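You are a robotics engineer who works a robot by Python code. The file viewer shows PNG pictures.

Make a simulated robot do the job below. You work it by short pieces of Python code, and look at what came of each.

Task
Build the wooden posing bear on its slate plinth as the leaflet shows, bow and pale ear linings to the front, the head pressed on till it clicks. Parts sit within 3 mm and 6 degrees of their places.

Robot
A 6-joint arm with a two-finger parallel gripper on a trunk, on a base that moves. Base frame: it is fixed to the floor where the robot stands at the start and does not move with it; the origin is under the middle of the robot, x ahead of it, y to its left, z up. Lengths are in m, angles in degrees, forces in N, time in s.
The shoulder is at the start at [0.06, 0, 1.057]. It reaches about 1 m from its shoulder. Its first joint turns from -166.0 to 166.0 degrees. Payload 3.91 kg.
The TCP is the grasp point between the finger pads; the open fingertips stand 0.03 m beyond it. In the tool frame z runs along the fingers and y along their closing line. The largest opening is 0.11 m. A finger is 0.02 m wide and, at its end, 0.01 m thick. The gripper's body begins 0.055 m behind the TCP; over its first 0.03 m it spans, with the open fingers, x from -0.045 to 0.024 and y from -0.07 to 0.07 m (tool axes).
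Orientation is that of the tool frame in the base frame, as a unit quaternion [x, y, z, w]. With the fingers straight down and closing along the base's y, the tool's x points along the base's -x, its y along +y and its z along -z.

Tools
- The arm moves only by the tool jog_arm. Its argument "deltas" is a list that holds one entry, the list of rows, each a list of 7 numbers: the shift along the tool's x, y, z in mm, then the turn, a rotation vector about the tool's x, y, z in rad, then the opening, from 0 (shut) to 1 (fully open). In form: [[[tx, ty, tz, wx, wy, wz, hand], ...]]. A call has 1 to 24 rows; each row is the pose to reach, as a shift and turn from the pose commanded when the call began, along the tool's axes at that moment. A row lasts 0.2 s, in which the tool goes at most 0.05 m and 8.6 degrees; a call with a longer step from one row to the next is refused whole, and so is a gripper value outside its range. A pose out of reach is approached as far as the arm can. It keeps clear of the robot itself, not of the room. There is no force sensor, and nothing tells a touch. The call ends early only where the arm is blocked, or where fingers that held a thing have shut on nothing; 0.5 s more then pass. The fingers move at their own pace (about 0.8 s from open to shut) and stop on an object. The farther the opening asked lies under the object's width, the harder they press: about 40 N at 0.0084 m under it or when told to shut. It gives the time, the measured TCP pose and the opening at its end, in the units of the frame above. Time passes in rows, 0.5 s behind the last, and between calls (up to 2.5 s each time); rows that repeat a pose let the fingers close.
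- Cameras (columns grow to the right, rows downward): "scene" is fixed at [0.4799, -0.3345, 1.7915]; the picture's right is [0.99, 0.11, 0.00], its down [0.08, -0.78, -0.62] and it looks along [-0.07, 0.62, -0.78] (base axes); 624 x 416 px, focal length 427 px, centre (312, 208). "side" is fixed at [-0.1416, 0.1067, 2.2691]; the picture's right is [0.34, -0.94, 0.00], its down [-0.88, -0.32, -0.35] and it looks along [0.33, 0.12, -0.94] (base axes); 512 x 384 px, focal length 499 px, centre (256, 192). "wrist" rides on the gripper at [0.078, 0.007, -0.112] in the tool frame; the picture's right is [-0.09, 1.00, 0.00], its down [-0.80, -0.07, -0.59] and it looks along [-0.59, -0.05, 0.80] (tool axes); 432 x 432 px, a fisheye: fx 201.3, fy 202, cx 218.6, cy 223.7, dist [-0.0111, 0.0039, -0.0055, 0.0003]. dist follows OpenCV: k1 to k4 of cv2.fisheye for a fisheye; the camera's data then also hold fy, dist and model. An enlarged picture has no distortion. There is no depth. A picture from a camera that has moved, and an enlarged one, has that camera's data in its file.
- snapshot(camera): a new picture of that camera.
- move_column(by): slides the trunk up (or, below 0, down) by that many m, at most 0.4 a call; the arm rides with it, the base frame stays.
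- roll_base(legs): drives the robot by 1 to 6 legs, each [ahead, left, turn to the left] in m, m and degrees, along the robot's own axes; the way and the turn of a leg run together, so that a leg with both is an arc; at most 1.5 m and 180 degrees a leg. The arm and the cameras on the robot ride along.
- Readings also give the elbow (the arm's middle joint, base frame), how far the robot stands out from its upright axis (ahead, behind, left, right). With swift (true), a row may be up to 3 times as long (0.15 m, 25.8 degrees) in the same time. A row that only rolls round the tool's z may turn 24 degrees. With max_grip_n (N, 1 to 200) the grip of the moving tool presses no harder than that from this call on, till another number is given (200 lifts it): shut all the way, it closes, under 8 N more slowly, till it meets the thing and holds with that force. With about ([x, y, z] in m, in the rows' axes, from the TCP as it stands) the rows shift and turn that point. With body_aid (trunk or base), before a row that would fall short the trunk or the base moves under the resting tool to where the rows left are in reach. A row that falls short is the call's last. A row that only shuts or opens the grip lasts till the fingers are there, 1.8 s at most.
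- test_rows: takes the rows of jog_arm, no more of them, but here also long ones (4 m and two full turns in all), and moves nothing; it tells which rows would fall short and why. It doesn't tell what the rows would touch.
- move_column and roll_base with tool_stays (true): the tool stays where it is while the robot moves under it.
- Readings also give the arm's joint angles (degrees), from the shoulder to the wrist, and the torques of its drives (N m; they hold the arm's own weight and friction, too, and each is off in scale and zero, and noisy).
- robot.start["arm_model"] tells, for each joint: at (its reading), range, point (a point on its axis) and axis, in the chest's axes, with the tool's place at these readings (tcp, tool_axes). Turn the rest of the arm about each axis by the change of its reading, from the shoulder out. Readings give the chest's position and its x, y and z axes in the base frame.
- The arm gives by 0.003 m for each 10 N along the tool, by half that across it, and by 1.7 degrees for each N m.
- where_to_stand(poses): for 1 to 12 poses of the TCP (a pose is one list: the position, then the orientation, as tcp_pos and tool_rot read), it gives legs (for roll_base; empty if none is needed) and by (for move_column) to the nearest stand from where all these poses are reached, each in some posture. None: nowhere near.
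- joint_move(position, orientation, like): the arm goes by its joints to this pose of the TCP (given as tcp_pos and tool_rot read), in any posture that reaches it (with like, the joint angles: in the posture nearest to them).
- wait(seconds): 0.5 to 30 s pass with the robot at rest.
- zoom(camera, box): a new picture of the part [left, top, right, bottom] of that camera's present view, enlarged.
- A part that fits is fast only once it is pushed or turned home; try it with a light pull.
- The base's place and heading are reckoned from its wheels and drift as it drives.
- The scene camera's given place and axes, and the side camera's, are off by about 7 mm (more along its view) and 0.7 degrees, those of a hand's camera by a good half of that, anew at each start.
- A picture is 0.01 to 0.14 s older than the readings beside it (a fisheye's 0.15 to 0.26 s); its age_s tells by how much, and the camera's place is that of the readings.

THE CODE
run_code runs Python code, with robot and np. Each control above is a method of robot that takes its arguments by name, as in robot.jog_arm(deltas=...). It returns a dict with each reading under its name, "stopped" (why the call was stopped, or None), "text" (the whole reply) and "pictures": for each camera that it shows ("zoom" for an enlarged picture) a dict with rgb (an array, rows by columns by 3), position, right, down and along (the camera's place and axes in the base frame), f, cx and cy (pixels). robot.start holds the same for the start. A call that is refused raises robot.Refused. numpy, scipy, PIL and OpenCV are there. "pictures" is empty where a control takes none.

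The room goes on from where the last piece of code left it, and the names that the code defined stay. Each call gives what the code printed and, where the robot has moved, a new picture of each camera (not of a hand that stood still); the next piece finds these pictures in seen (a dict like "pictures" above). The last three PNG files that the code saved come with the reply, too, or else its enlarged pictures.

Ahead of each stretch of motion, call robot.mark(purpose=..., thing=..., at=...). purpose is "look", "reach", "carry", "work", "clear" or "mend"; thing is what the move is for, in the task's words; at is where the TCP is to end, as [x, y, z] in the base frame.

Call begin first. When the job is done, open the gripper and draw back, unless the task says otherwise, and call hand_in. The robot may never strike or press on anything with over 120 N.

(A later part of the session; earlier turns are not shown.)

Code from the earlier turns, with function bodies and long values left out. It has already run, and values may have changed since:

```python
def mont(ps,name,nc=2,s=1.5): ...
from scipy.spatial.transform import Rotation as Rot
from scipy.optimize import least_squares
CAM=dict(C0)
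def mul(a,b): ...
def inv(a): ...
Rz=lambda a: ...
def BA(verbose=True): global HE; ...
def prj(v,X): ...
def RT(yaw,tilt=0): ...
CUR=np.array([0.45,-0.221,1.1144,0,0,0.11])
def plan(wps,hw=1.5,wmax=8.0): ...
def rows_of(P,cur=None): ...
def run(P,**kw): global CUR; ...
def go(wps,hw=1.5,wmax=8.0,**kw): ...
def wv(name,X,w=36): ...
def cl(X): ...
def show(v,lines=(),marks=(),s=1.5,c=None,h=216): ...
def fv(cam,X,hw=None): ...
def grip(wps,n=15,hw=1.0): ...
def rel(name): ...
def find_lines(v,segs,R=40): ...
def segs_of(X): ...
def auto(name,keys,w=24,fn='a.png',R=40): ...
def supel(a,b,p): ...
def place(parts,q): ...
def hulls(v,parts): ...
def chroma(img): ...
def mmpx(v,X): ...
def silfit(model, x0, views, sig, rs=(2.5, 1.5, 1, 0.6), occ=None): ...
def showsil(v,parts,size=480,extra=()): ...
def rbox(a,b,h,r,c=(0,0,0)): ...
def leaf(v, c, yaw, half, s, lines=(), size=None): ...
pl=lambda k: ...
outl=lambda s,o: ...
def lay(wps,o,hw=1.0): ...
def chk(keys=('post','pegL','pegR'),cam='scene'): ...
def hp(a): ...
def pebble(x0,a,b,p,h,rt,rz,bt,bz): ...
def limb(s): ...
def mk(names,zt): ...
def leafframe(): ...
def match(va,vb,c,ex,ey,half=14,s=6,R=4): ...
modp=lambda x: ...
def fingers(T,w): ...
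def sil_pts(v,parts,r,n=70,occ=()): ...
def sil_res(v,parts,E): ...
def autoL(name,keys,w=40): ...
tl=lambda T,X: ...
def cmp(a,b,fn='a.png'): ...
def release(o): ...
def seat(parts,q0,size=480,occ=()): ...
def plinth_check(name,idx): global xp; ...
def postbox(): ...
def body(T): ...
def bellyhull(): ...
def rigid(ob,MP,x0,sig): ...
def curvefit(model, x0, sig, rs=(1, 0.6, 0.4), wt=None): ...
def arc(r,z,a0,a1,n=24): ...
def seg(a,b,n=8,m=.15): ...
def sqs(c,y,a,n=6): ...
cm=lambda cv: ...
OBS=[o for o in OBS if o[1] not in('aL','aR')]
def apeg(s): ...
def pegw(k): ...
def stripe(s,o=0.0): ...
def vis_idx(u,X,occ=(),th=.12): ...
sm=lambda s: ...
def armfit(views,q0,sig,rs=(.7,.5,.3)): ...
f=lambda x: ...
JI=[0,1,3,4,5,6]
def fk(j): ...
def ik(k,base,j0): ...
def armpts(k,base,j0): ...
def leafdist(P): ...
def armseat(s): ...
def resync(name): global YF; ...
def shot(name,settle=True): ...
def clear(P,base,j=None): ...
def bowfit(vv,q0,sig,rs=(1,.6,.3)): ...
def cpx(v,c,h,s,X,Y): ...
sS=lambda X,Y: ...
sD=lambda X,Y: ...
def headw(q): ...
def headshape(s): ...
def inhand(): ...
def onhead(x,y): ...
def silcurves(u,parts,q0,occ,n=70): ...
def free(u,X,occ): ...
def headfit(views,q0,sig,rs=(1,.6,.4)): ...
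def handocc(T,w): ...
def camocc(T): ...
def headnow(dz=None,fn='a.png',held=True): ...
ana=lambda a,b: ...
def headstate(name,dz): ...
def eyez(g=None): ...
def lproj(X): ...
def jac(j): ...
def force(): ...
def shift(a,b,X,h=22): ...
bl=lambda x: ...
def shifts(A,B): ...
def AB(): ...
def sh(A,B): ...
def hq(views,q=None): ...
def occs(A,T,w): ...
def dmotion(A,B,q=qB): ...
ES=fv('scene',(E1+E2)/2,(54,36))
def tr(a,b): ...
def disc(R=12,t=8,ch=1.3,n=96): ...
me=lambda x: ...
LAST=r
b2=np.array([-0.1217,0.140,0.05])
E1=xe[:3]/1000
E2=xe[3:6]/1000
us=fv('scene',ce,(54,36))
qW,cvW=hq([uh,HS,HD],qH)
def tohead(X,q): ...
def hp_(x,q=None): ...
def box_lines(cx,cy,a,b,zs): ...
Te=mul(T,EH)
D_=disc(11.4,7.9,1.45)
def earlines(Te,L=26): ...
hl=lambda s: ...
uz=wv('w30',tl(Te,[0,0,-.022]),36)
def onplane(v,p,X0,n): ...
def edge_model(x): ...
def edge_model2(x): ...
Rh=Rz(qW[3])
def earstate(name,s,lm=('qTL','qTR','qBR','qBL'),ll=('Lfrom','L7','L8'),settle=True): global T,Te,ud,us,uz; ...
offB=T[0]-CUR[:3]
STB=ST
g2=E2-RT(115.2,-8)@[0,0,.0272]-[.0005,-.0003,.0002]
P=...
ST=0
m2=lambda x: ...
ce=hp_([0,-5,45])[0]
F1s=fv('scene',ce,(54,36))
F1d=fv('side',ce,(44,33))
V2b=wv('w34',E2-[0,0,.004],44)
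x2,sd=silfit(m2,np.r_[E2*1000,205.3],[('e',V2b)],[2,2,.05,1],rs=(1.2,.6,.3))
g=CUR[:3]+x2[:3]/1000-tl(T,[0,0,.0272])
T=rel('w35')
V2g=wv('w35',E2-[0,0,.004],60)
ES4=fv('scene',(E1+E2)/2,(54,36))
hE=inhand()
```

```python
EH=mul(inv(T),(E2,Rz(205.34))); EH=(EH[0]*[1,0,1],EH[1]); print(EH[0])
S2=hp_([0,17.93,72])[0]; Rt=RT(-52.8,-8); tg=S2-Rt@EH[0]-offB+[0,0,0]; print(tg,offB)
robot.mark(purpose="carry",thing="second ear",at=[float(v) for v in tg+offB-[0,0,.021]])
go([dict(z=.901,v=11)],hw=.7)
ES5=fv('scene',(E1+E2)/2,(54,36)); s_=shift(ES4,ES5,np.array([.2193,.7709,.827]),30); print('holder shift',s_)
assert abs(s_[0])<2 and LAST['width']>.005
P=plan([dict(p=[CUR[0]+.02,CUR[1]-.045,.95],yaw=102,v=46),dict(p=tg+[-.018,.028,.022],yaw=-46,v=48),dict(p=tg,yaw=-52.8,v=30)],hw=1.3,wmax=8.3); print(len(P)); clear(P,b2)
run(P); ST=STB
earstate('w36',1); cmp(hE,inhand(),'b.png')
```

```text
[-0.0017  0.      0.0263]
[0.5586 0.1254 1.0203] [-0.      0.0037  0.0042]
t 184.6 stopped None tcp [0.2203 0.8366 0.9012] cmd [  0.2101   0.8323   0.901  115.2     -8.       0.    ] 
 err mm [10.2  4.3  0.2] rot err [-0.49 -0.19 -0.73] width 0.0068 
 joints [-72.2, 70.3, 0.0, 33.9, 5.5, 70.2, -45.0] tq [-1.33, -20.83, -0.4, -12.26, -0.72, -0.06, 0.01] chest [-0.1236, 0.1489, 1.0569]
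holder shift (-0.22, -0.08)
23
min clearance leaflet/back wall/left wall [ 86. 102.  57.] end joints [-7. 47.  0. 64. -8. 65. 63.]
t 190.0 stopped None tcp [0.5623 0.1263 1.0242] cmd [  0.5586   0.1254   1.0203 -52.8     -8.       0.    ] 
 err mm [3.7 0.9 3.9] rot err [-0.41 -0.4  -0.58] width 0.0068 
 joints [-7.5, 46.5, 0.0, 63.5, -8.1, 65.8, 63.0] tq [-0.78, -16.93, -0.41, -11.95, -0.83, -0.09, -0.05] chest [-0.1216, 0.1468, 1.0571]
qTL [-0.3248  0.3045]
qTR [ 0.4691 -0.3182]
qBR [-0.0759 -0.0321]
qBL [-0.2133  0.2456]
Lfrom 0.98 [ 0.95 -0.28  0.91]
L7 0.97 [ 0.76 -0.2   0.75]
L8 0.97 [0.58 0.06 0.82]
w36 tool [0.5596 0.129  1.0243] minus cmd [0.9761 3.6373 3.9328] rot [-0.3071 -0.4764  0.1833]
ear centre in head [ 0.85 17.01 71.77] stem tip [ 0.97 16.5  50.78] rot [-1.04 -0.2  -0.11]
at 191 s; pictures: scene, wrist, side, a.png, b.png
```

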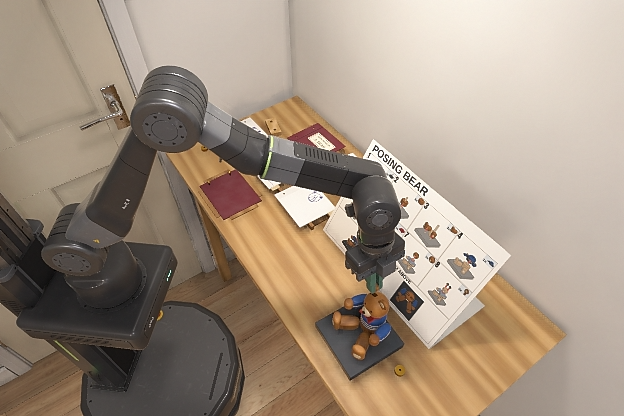

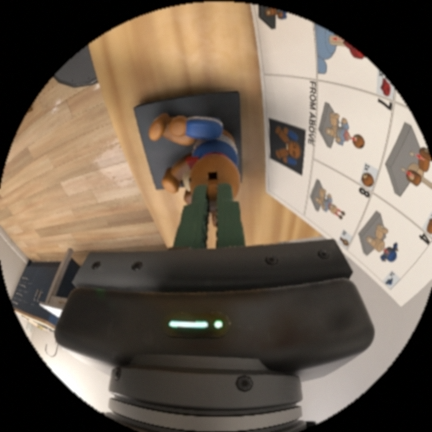

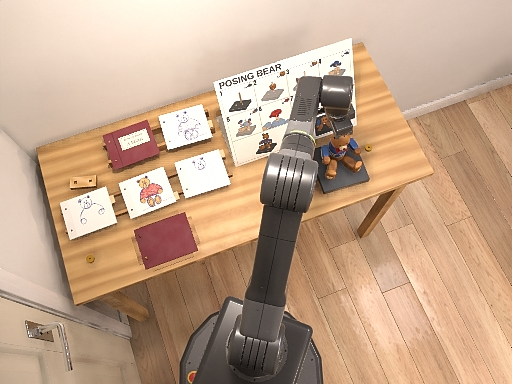

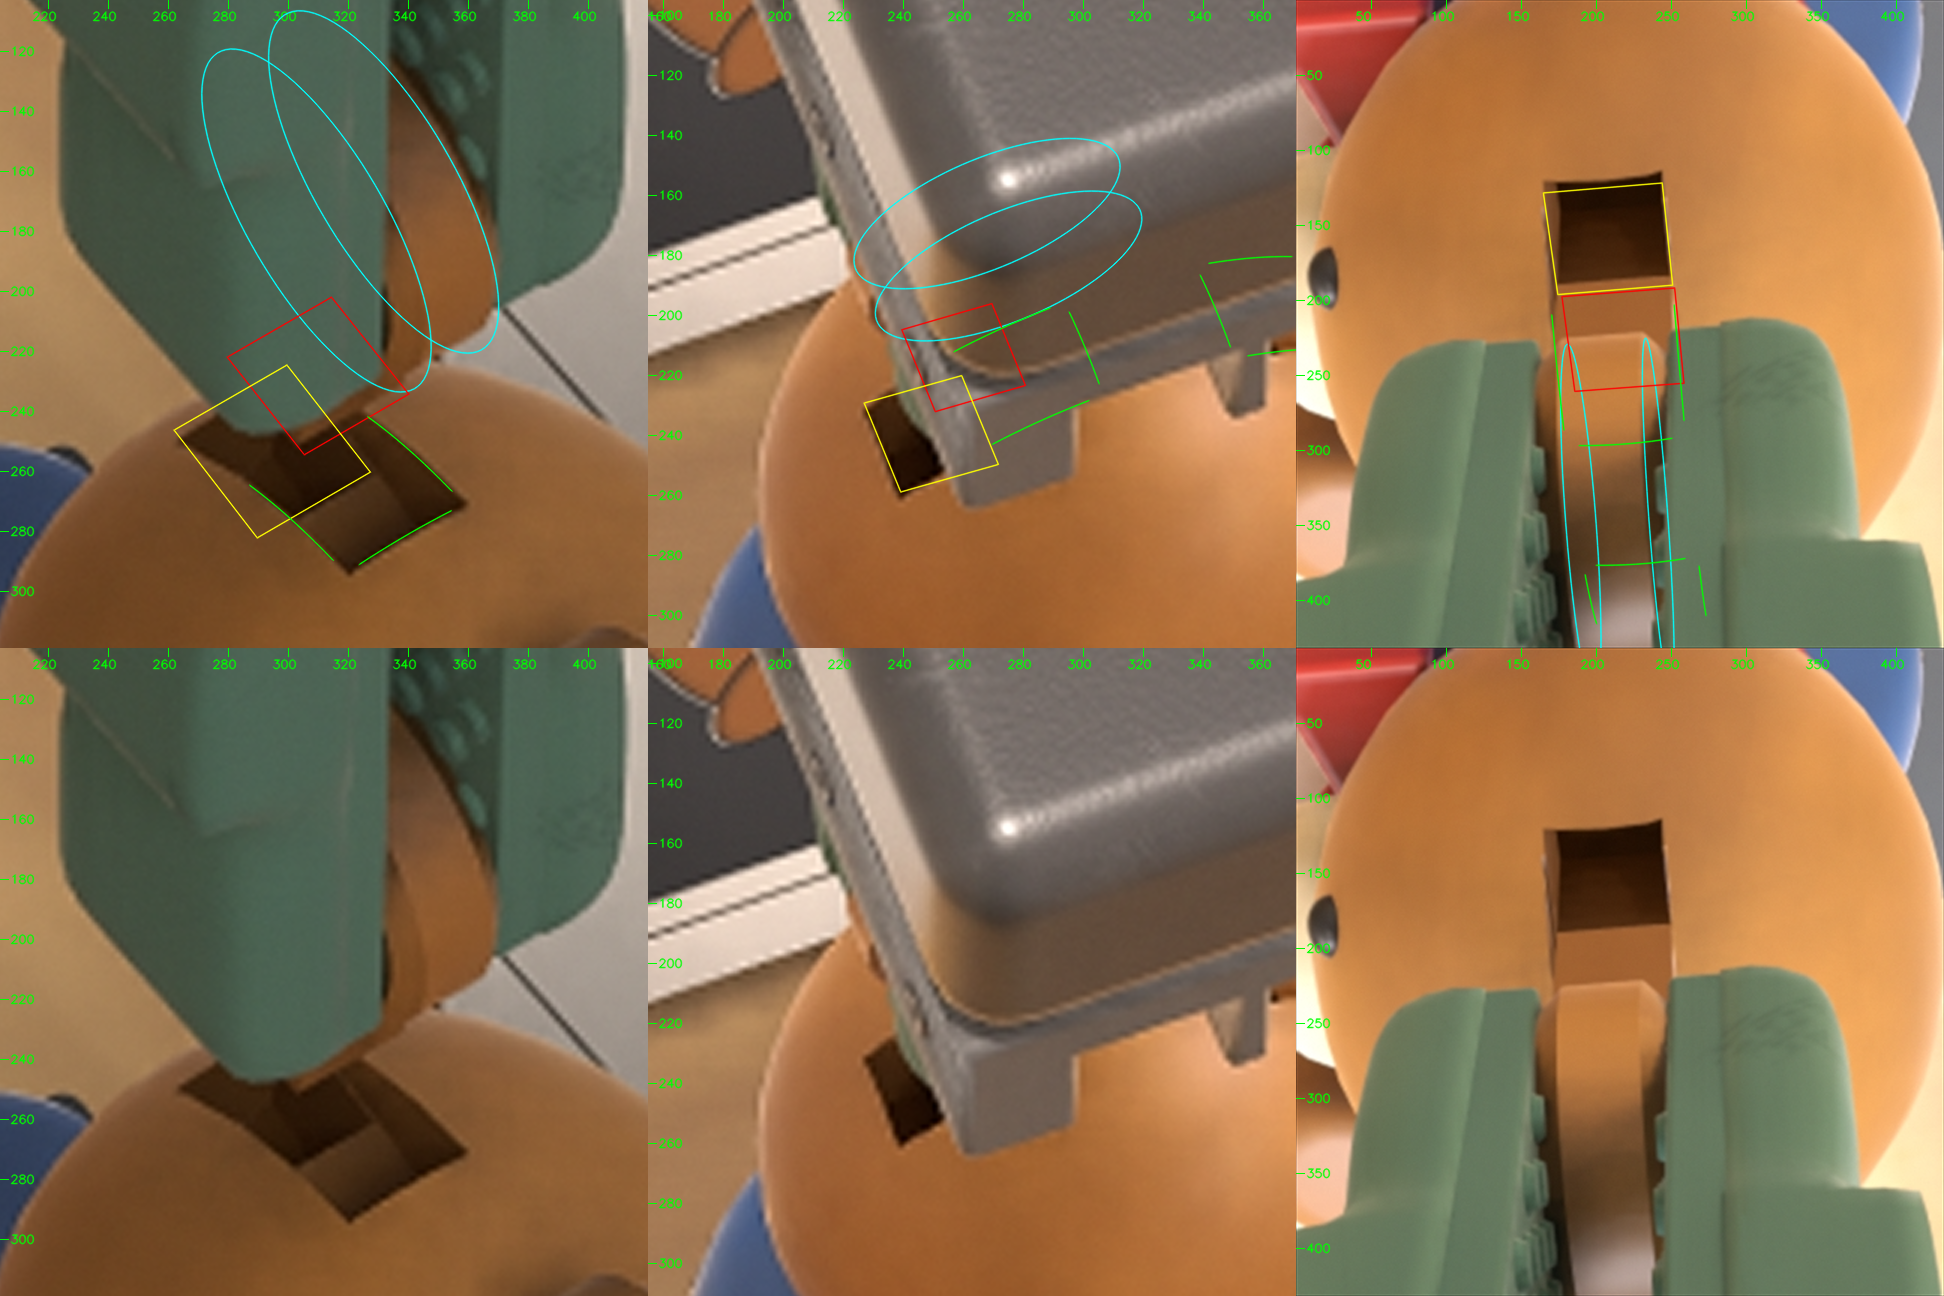

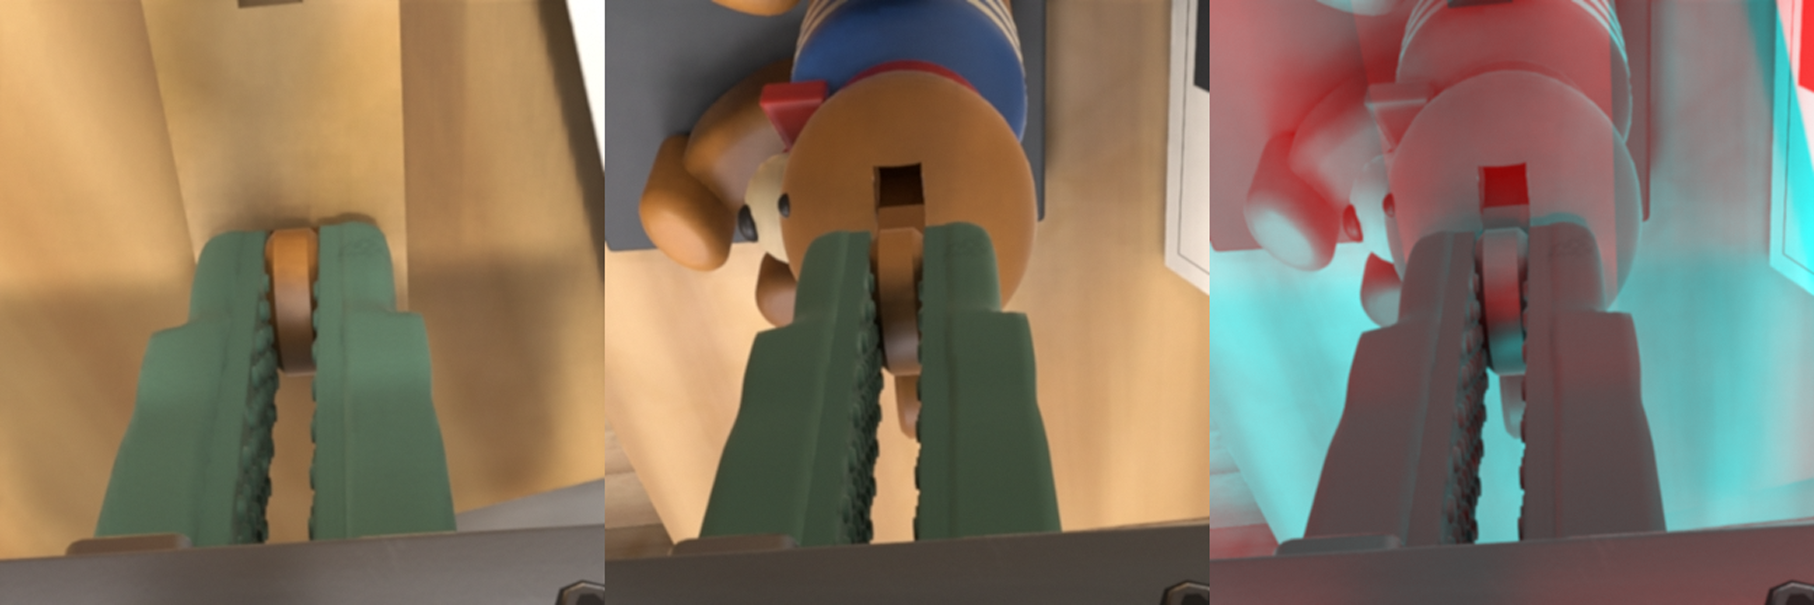

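```python
def ln(a,b,n=12,m=.12): return np.array(a)+np.linspace(m,1-m,n)[:,None]*(np.array(b)-np.array(a))
def earfit(x0=None,show_=True):
    q0=np.r_[Te[0]*1000,qW[3],Rot.from_matrix(Rz(qW[3]).T@Te[1]).as_rotvec(degrees=True)[:2]]
    it=[(uz,ln([-4,4,-21],[4,4,-21])/1000),(uz,ln([-4,4,-21],[-4,4,-16])/1000),(uz,ln([4,4,-21],[4,4,-16])/1000),(us,ln([-4,-4,-21],[.5,-4,-21])/1000)]
    occ=fingers(T,.0075)+handocc(T,.007)
    ub=wv(uz['key'],Te[0],50)
    for u in (ub,):
        o=(u['position'] if 0 else CAM[u['key']][0]-Te[0])@Te[1]; a0=np.arctan2(o[2],o[1]); da=np.arccos(.0114/np.hypot(o[1],o[2]))
        for a in(a0-da,a0+da): it.append((u,ln([-2.4,11.4*np.cos(a),11.4*np.sin(a)],[2.4,11.4*np.cos(a),11.4*np.sin(a)])/1000))
        aa=a0+np.linspace(-1.2,-.3,12)
        for x in(-2.5,2.5): it.append((u,np.c_[np.full(12,x),11.4*np.cos(aa),11.4*np.sin(aa)]/1000))
    o=(CAM['scene'][0]-Te[0])@Te[1]; a=np.arctan2(o[2],o[1])+np.pi/2
    it.append((us,ln([-2.4,11.4*np.cos(a),11.4*np.sin(a)],[2.4,11.4*np.cos(a),11.4*np.sin(a)])/1000))
    q=q0.copy()
    if x0 is not None: q+=x0
    q,sd=curvefit(cm(it),q,[1,1,.7,.3,3,1],rs=(.9,.5,.3))
    print('centre',tohead(q[:3]/1000,qW).round(2),'stem',tohead(place([np.array([[0,0,-.021]])],q)[0][0],qW).round(2),'ang',(q[3:]-qW[3:]).round(2),sd.round(2))
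    cv=cm(it)(q); mont([show(us,[X for w_,X in cv if w_ is us],c=tl(Te,[0,0,-.015]),s=3,h=108),show(uz,[X for w_,X in cv if w_ is uz]),show(ub,[X for w_,X in cv if w_ is ub])],'c.png',nc=3,s=1)
    return q
qe=earfit([0,0,0,0,2.3,0])
```

```text
rms 0.74
centre [ 0.75 17.84 72.4 ] stem [ 0.83 17.96 51.4 ] ang [ 0.03  0.32 -0.21] [0.04 0.04 0.04 0.25 0.12 0.1 ]
at 191 s; pictures: c.png
```

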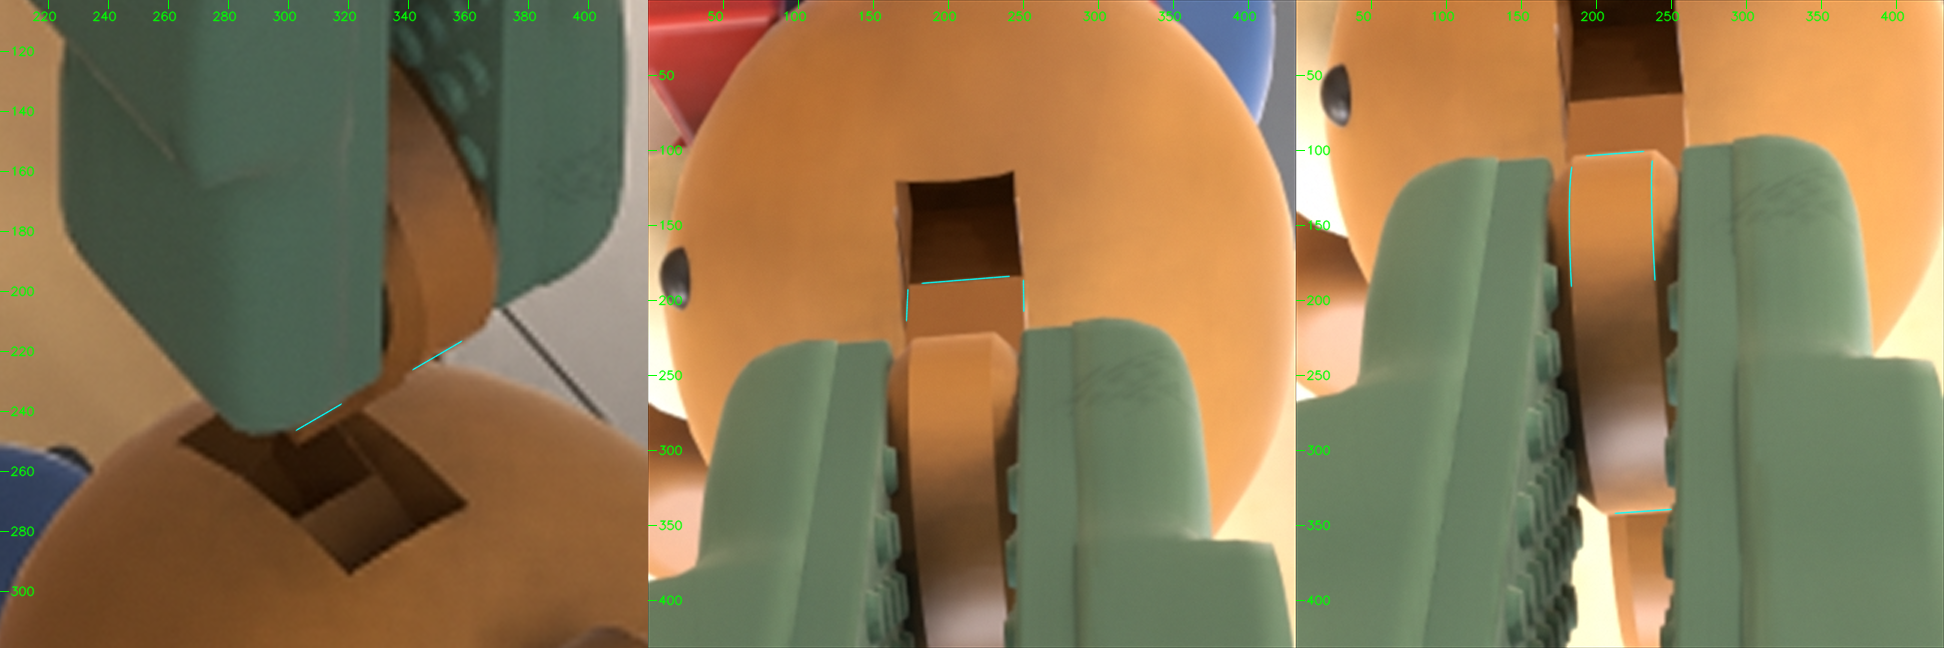

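```python
def stemsolve(pw1,pw2,ps):
    def res(x): return np.r_[(prj(uz,hp_(x+[-4,4,0]))[0]-pw1)*mmpx(uz,Te[0]),(prj(uz,hp_(x+[4,4,0]))[0]-pw2)*mmpx(uz,Te[0]),(prj(us,hp_(x+[-4,-4,0]))[0]-ps)*mmpx(us,Te[0])]
    s=least_squares(res,np.array([0,18,50.])); print(s.x.round(2),s.fun.round(2)); return s.x
xs_=stemsolve((173.3,189.3),(249.7,183.3),(303.3,251.7))
em=[(u,hp_(np.c_[np.linspace(*r,14),np.full(14,22.26),38.775-.028*np.linspace(*r,14)**2])) for u,r in((uz,(-4.3,4.3)),(us,(-4.3,0)))]+[(us,hp_(np.c_[np.linspace(-1,4.3,14),np.full(14,13.61),np.full(14,39.8)]))]
B_=[(hp_(b),(255,0,0)) for b in box_lines(xs_[0],xs_[1],8,8,[xs_[2]])]
mont([show(us,[X for u,X in em if u is us]+B_,c=hp_([0,17,45])[0],s=8,h=54),show(uz,[X for u,X in em if u is uz]+B_,c=hp_([0,19,42])[0],s=6,h=72)],'a.png',nc=2,s=1)
```

```text
[ 0.87 17.4  50.62] [ 0.13  0.06  0.13  0.04 -0.25  0.06]
at 191 s; pictures: a.png
```

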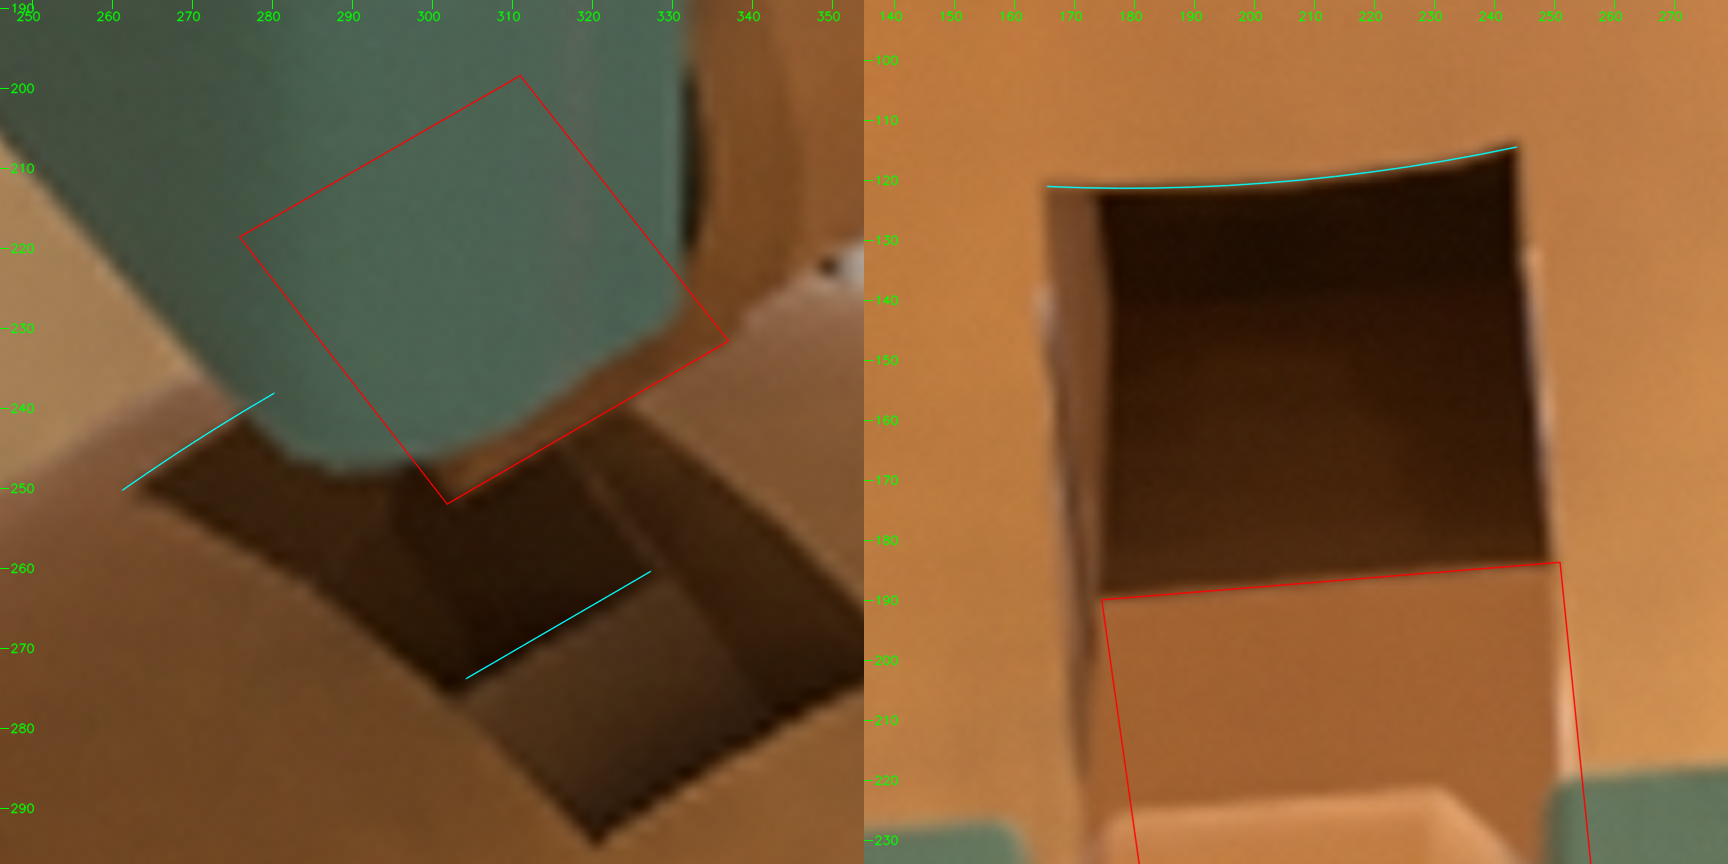

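```python
Te2=(hp_([.75,17.4,71.8])[0],Rz(qW[3])@Rot.from_rotvec([qW[4]+.3,qW[5]-.2,0],degrees=True).as_matrix()); EH=mul(inv(T),Te2)
hE=inhand(); t0=np.array(LAST['joint torques'])[JI]
go([dict(d=Rh@np.array([-.8,.5,-3])/1000,v=3),dict(d=[0,0,-.011],v=3.5)],hw=.6); force()
earstate('w37',1); cmp(hE,inhand(),'b.png')
```

```text
t 191.8 stopped None tcp [0.5615 0.1258 1.0107] cmd [  0.5577   0.1253   1.0063 -52.8     -8.       0.    ] 
 err mm [3.8 0.5 4.4] rot err [-0.41 -0.4  -0.58] width 0.0068 
 joints [-7.4, 47.1, 0.0, 64.7, -8.2, 63.9, 63.2] tq [-0.98, -16.17, -0.41, -11.04, -0.85, -0.09, 0.0] chest [-0.1216, 0.1468, 1.0571]
wrench [-2.1  0.4 -1.8 -0.3 -0.5 -0. ]
qTL [0.373  0.3168]
qTR [ 0.3796 -0.3069]
qBR [0.222  0.9162]
qBL [0.085  0.0157]
Lfrom 0.99 [ 0.5  -0.7  -0.14]
L7 0.97 [ 0.51 -0.71 -0.13]
L8 0.97 [ 0.55 -0.78 -0.16]
w37 tool [0.5581 0.1283 1.0105] minus cmd [0.4082 3.0289 4.1843] rot [-0.3192 -0.3917  0.1779]
ear centre in head [-0.88 17.69 58.04] stem tip [-0.83 17.82 37.04] rot [ 0.71 -0.   -0.01]
at 192 s; pictures: scene, wrist, side, a.png, b.png
```

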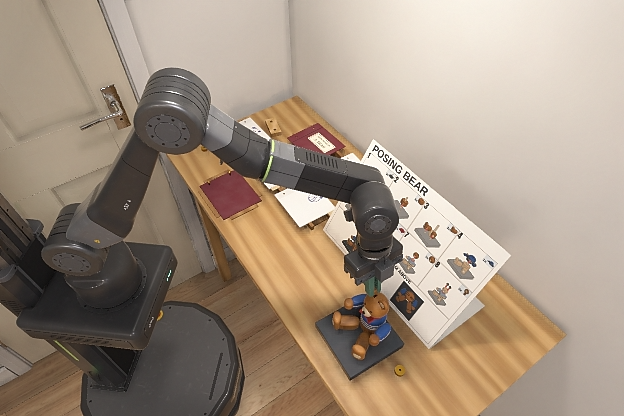

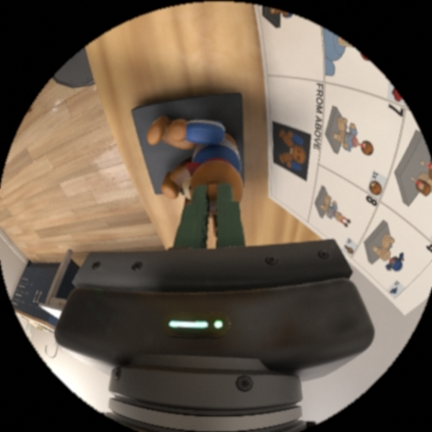

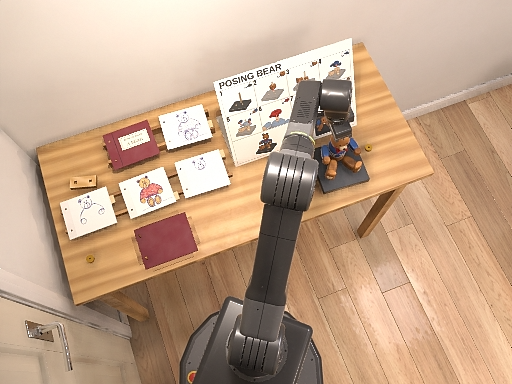

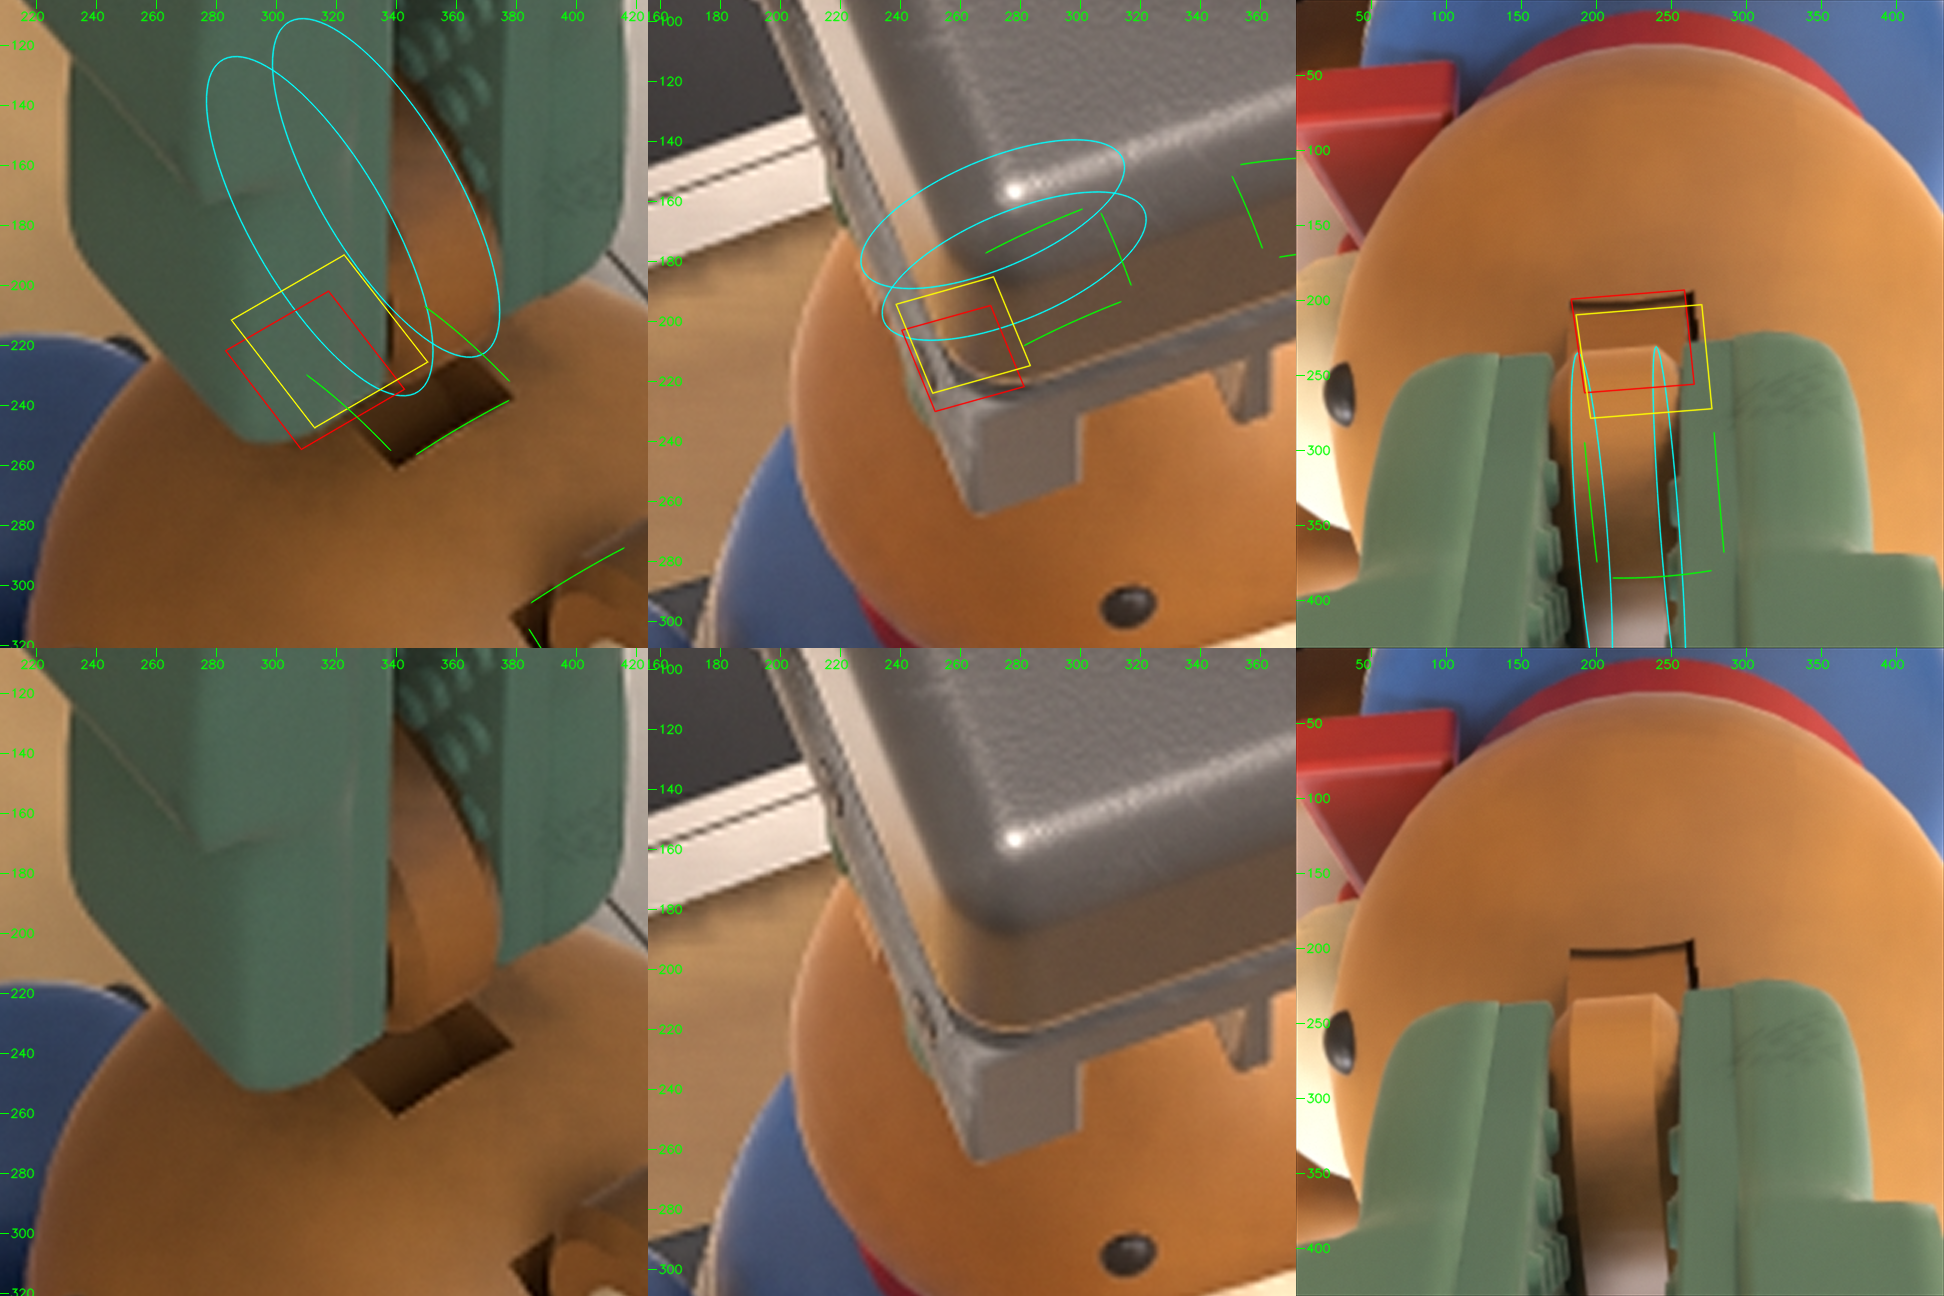

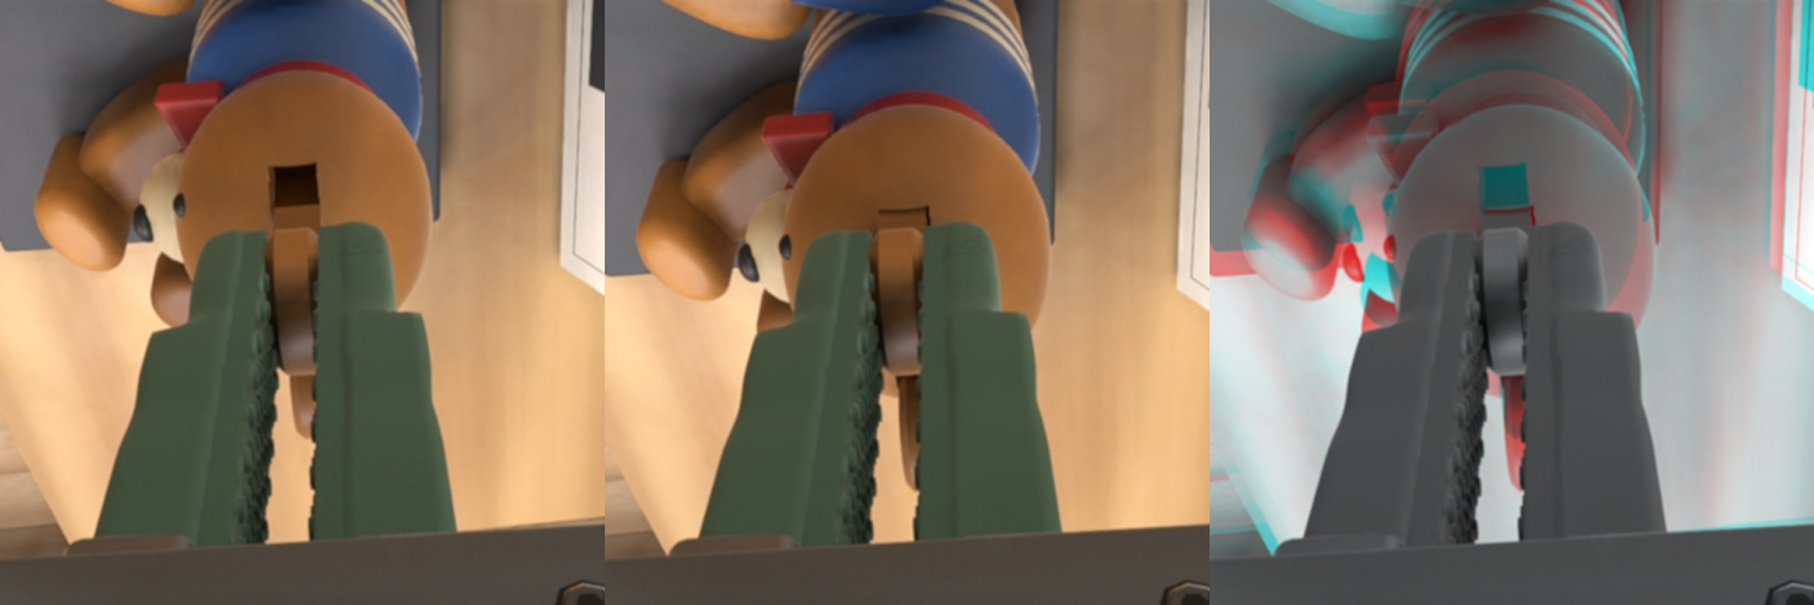

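```python
go([dict(d=Rh@np.array([.65,.15,-7.3])/1000,v=3)],hw=.6); force()
earstate('w38',1,settle=False); cmp(hE,inhand(),'b.png')
```

```text
t 193.3 stopped None tcp [0.5609 0.1268 1.0037] cmd [  0.5581   0.1258   0.999  -52.8     -8.       0.    ] 
 err mm [2.8 1.  4.7] rot err [-0.37 -0.55 -0.47] width 0.0068 
 joints [-7.5, 47.6, 0.0, 65.1, -8.3, 63.0, 63.4] tq [-0.42, -16.21, -0.31, -11.08, -0.7, 0.01, -0.06] chest [-0.1217, 0.1468, 1.0571]
wrench [-1.7 -0.6 -1.5  0.1 -0.3  0. ]
qTL [-0.3489 -0.2378]
qTR [-0.3123 -0.404 ]
qBR [0.0321 0.5027]
qBL [-0.3155  0.5371]
Lfrom 0.98 [0.46 0.32 0.96]
L7 0.97 [0.57 0.21 0.99]
L8 0.97 [ 0.75 -0.08  0.89]
w38 tool [0.5583 0.1296 1.0049] minus cmd [0.1918 3.7765 5.819 ] rot [-0.386  -0.4634  0.1703]
ear centre in head [ 0.08 18.49 52.38] stem tip [ 0.13 18.58 31.38] rot [ 0.62 -0.02 -0.01]
at 193 s; pictures: scene, wrist, side, a.png, b.png
```

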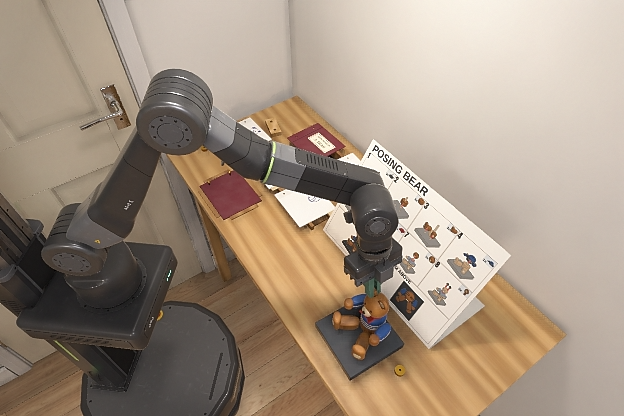

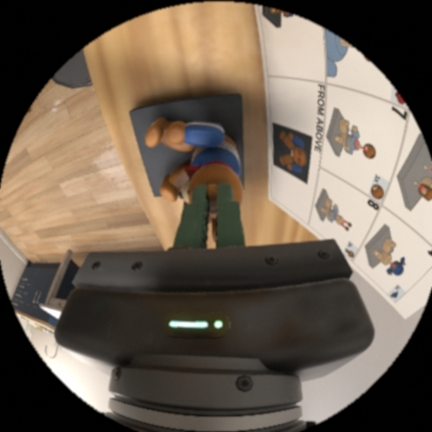

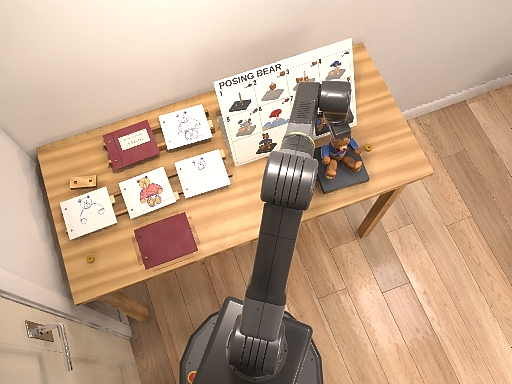

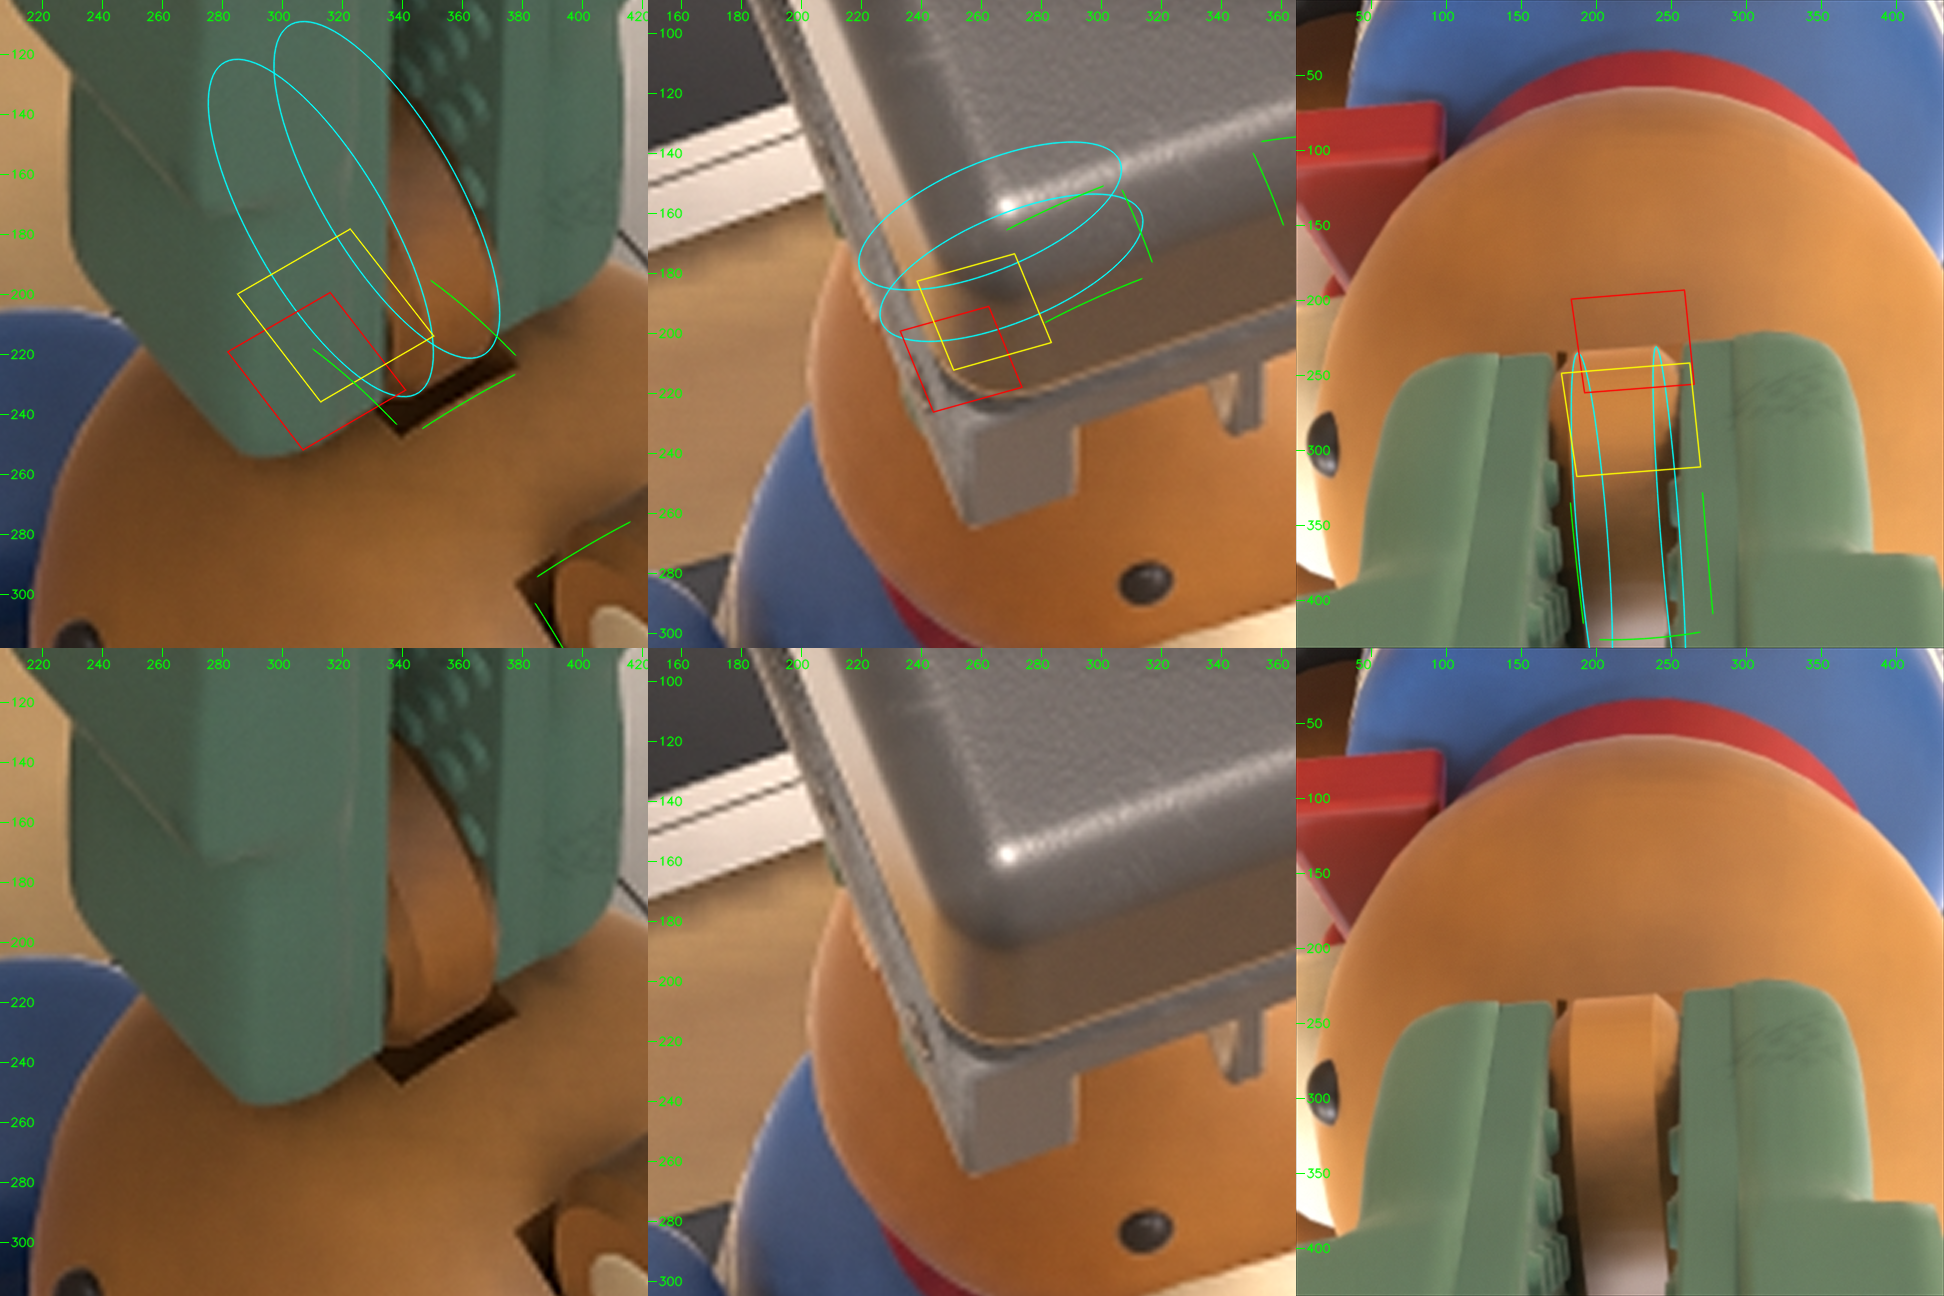

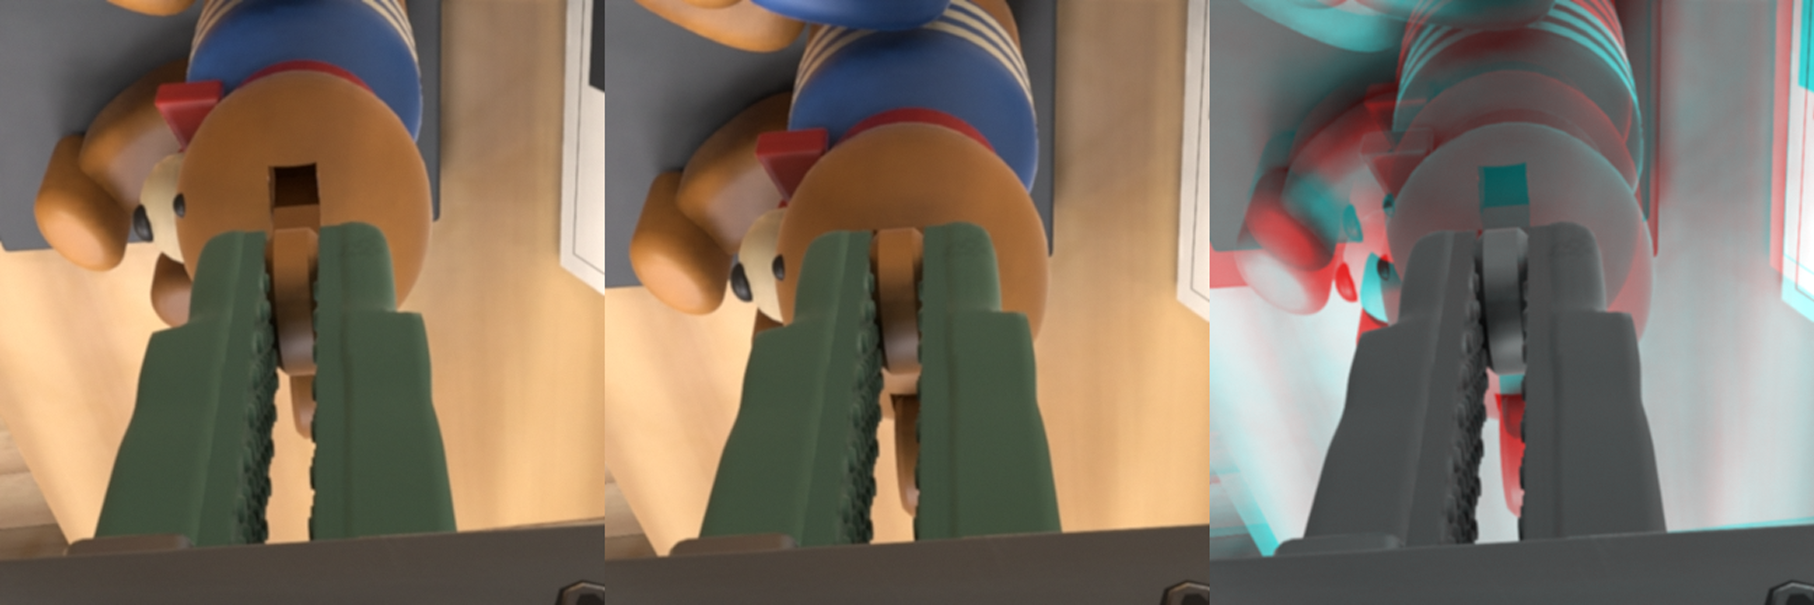

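```python
robot.mark(purpose="clear",thing="second ear",at=[0.42,0.23,1.085])
release(0.026)
P=plan([dict(z=1.034,v=22),dict(p=[.42,.23,1.08],o=.08,v=42)],hw=1.2); clear(P,b2); run(P)
ce=hp_([0,0,45])[0]; F2s=fv('scene',ce,(54,36)); F2d=fv('side',ce,(44,33))
cb_=bl([-25,0,65]); G1=fv('scene',cb_,(156,104)); G2=fv('side',cb_,(104,78))
mont([G1],'a.png',nc=1,s=2); mont([G2],'b.png',nc=1,s=2)
shot('w39',False); mont([wv('w39',cb_,130)],'c.png',nc=1,s=2)
```

```text
t 194.0 stopped None tcp [0.5606 0.1267 1.002 ] cmd [  0.5581   0.1258   0.999  -52.8     -8.       0.026 ] 
 err mm [2.5 0.9 3. ] rot err [-0.37 -0.55 -0.47] width 0.0259 
 joints [-7.6, 47.5, 0.0, 65.4, -8.3, 62.8, 63.5] tq [-0.79, -16.24, -0.58, -11.87, -0.79, 0.06, -0.07] chest [-0.1216, 0.1468, 1.057]
min clearance leaflet/back wall/left wall [116. 287. 516.] end joints [-21.  28.   0.  85.  -8.  65.  77.]
t 196.4 stopped None tcp [0.4233 0.232  1.0833] cmd [  0.42   0.23   1.08 -52.8   -8.     0.08] 
 err mm [3.3 2.  3.3] rot err [-0.01 -0.08 -0.43] width 0.0811 
 joints [-21.7, 28.0, 0.0, 84.1, -8.5, 65.8, 77.4] tq [-0.8, -11.28, -0.61, -12.23, -0.78, 0.1, -0.05] chest [-0.123, 0.1461, 1.0582]
at 196 s; pictures: scene, wrist, side, a.png, b.png, c.png
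```

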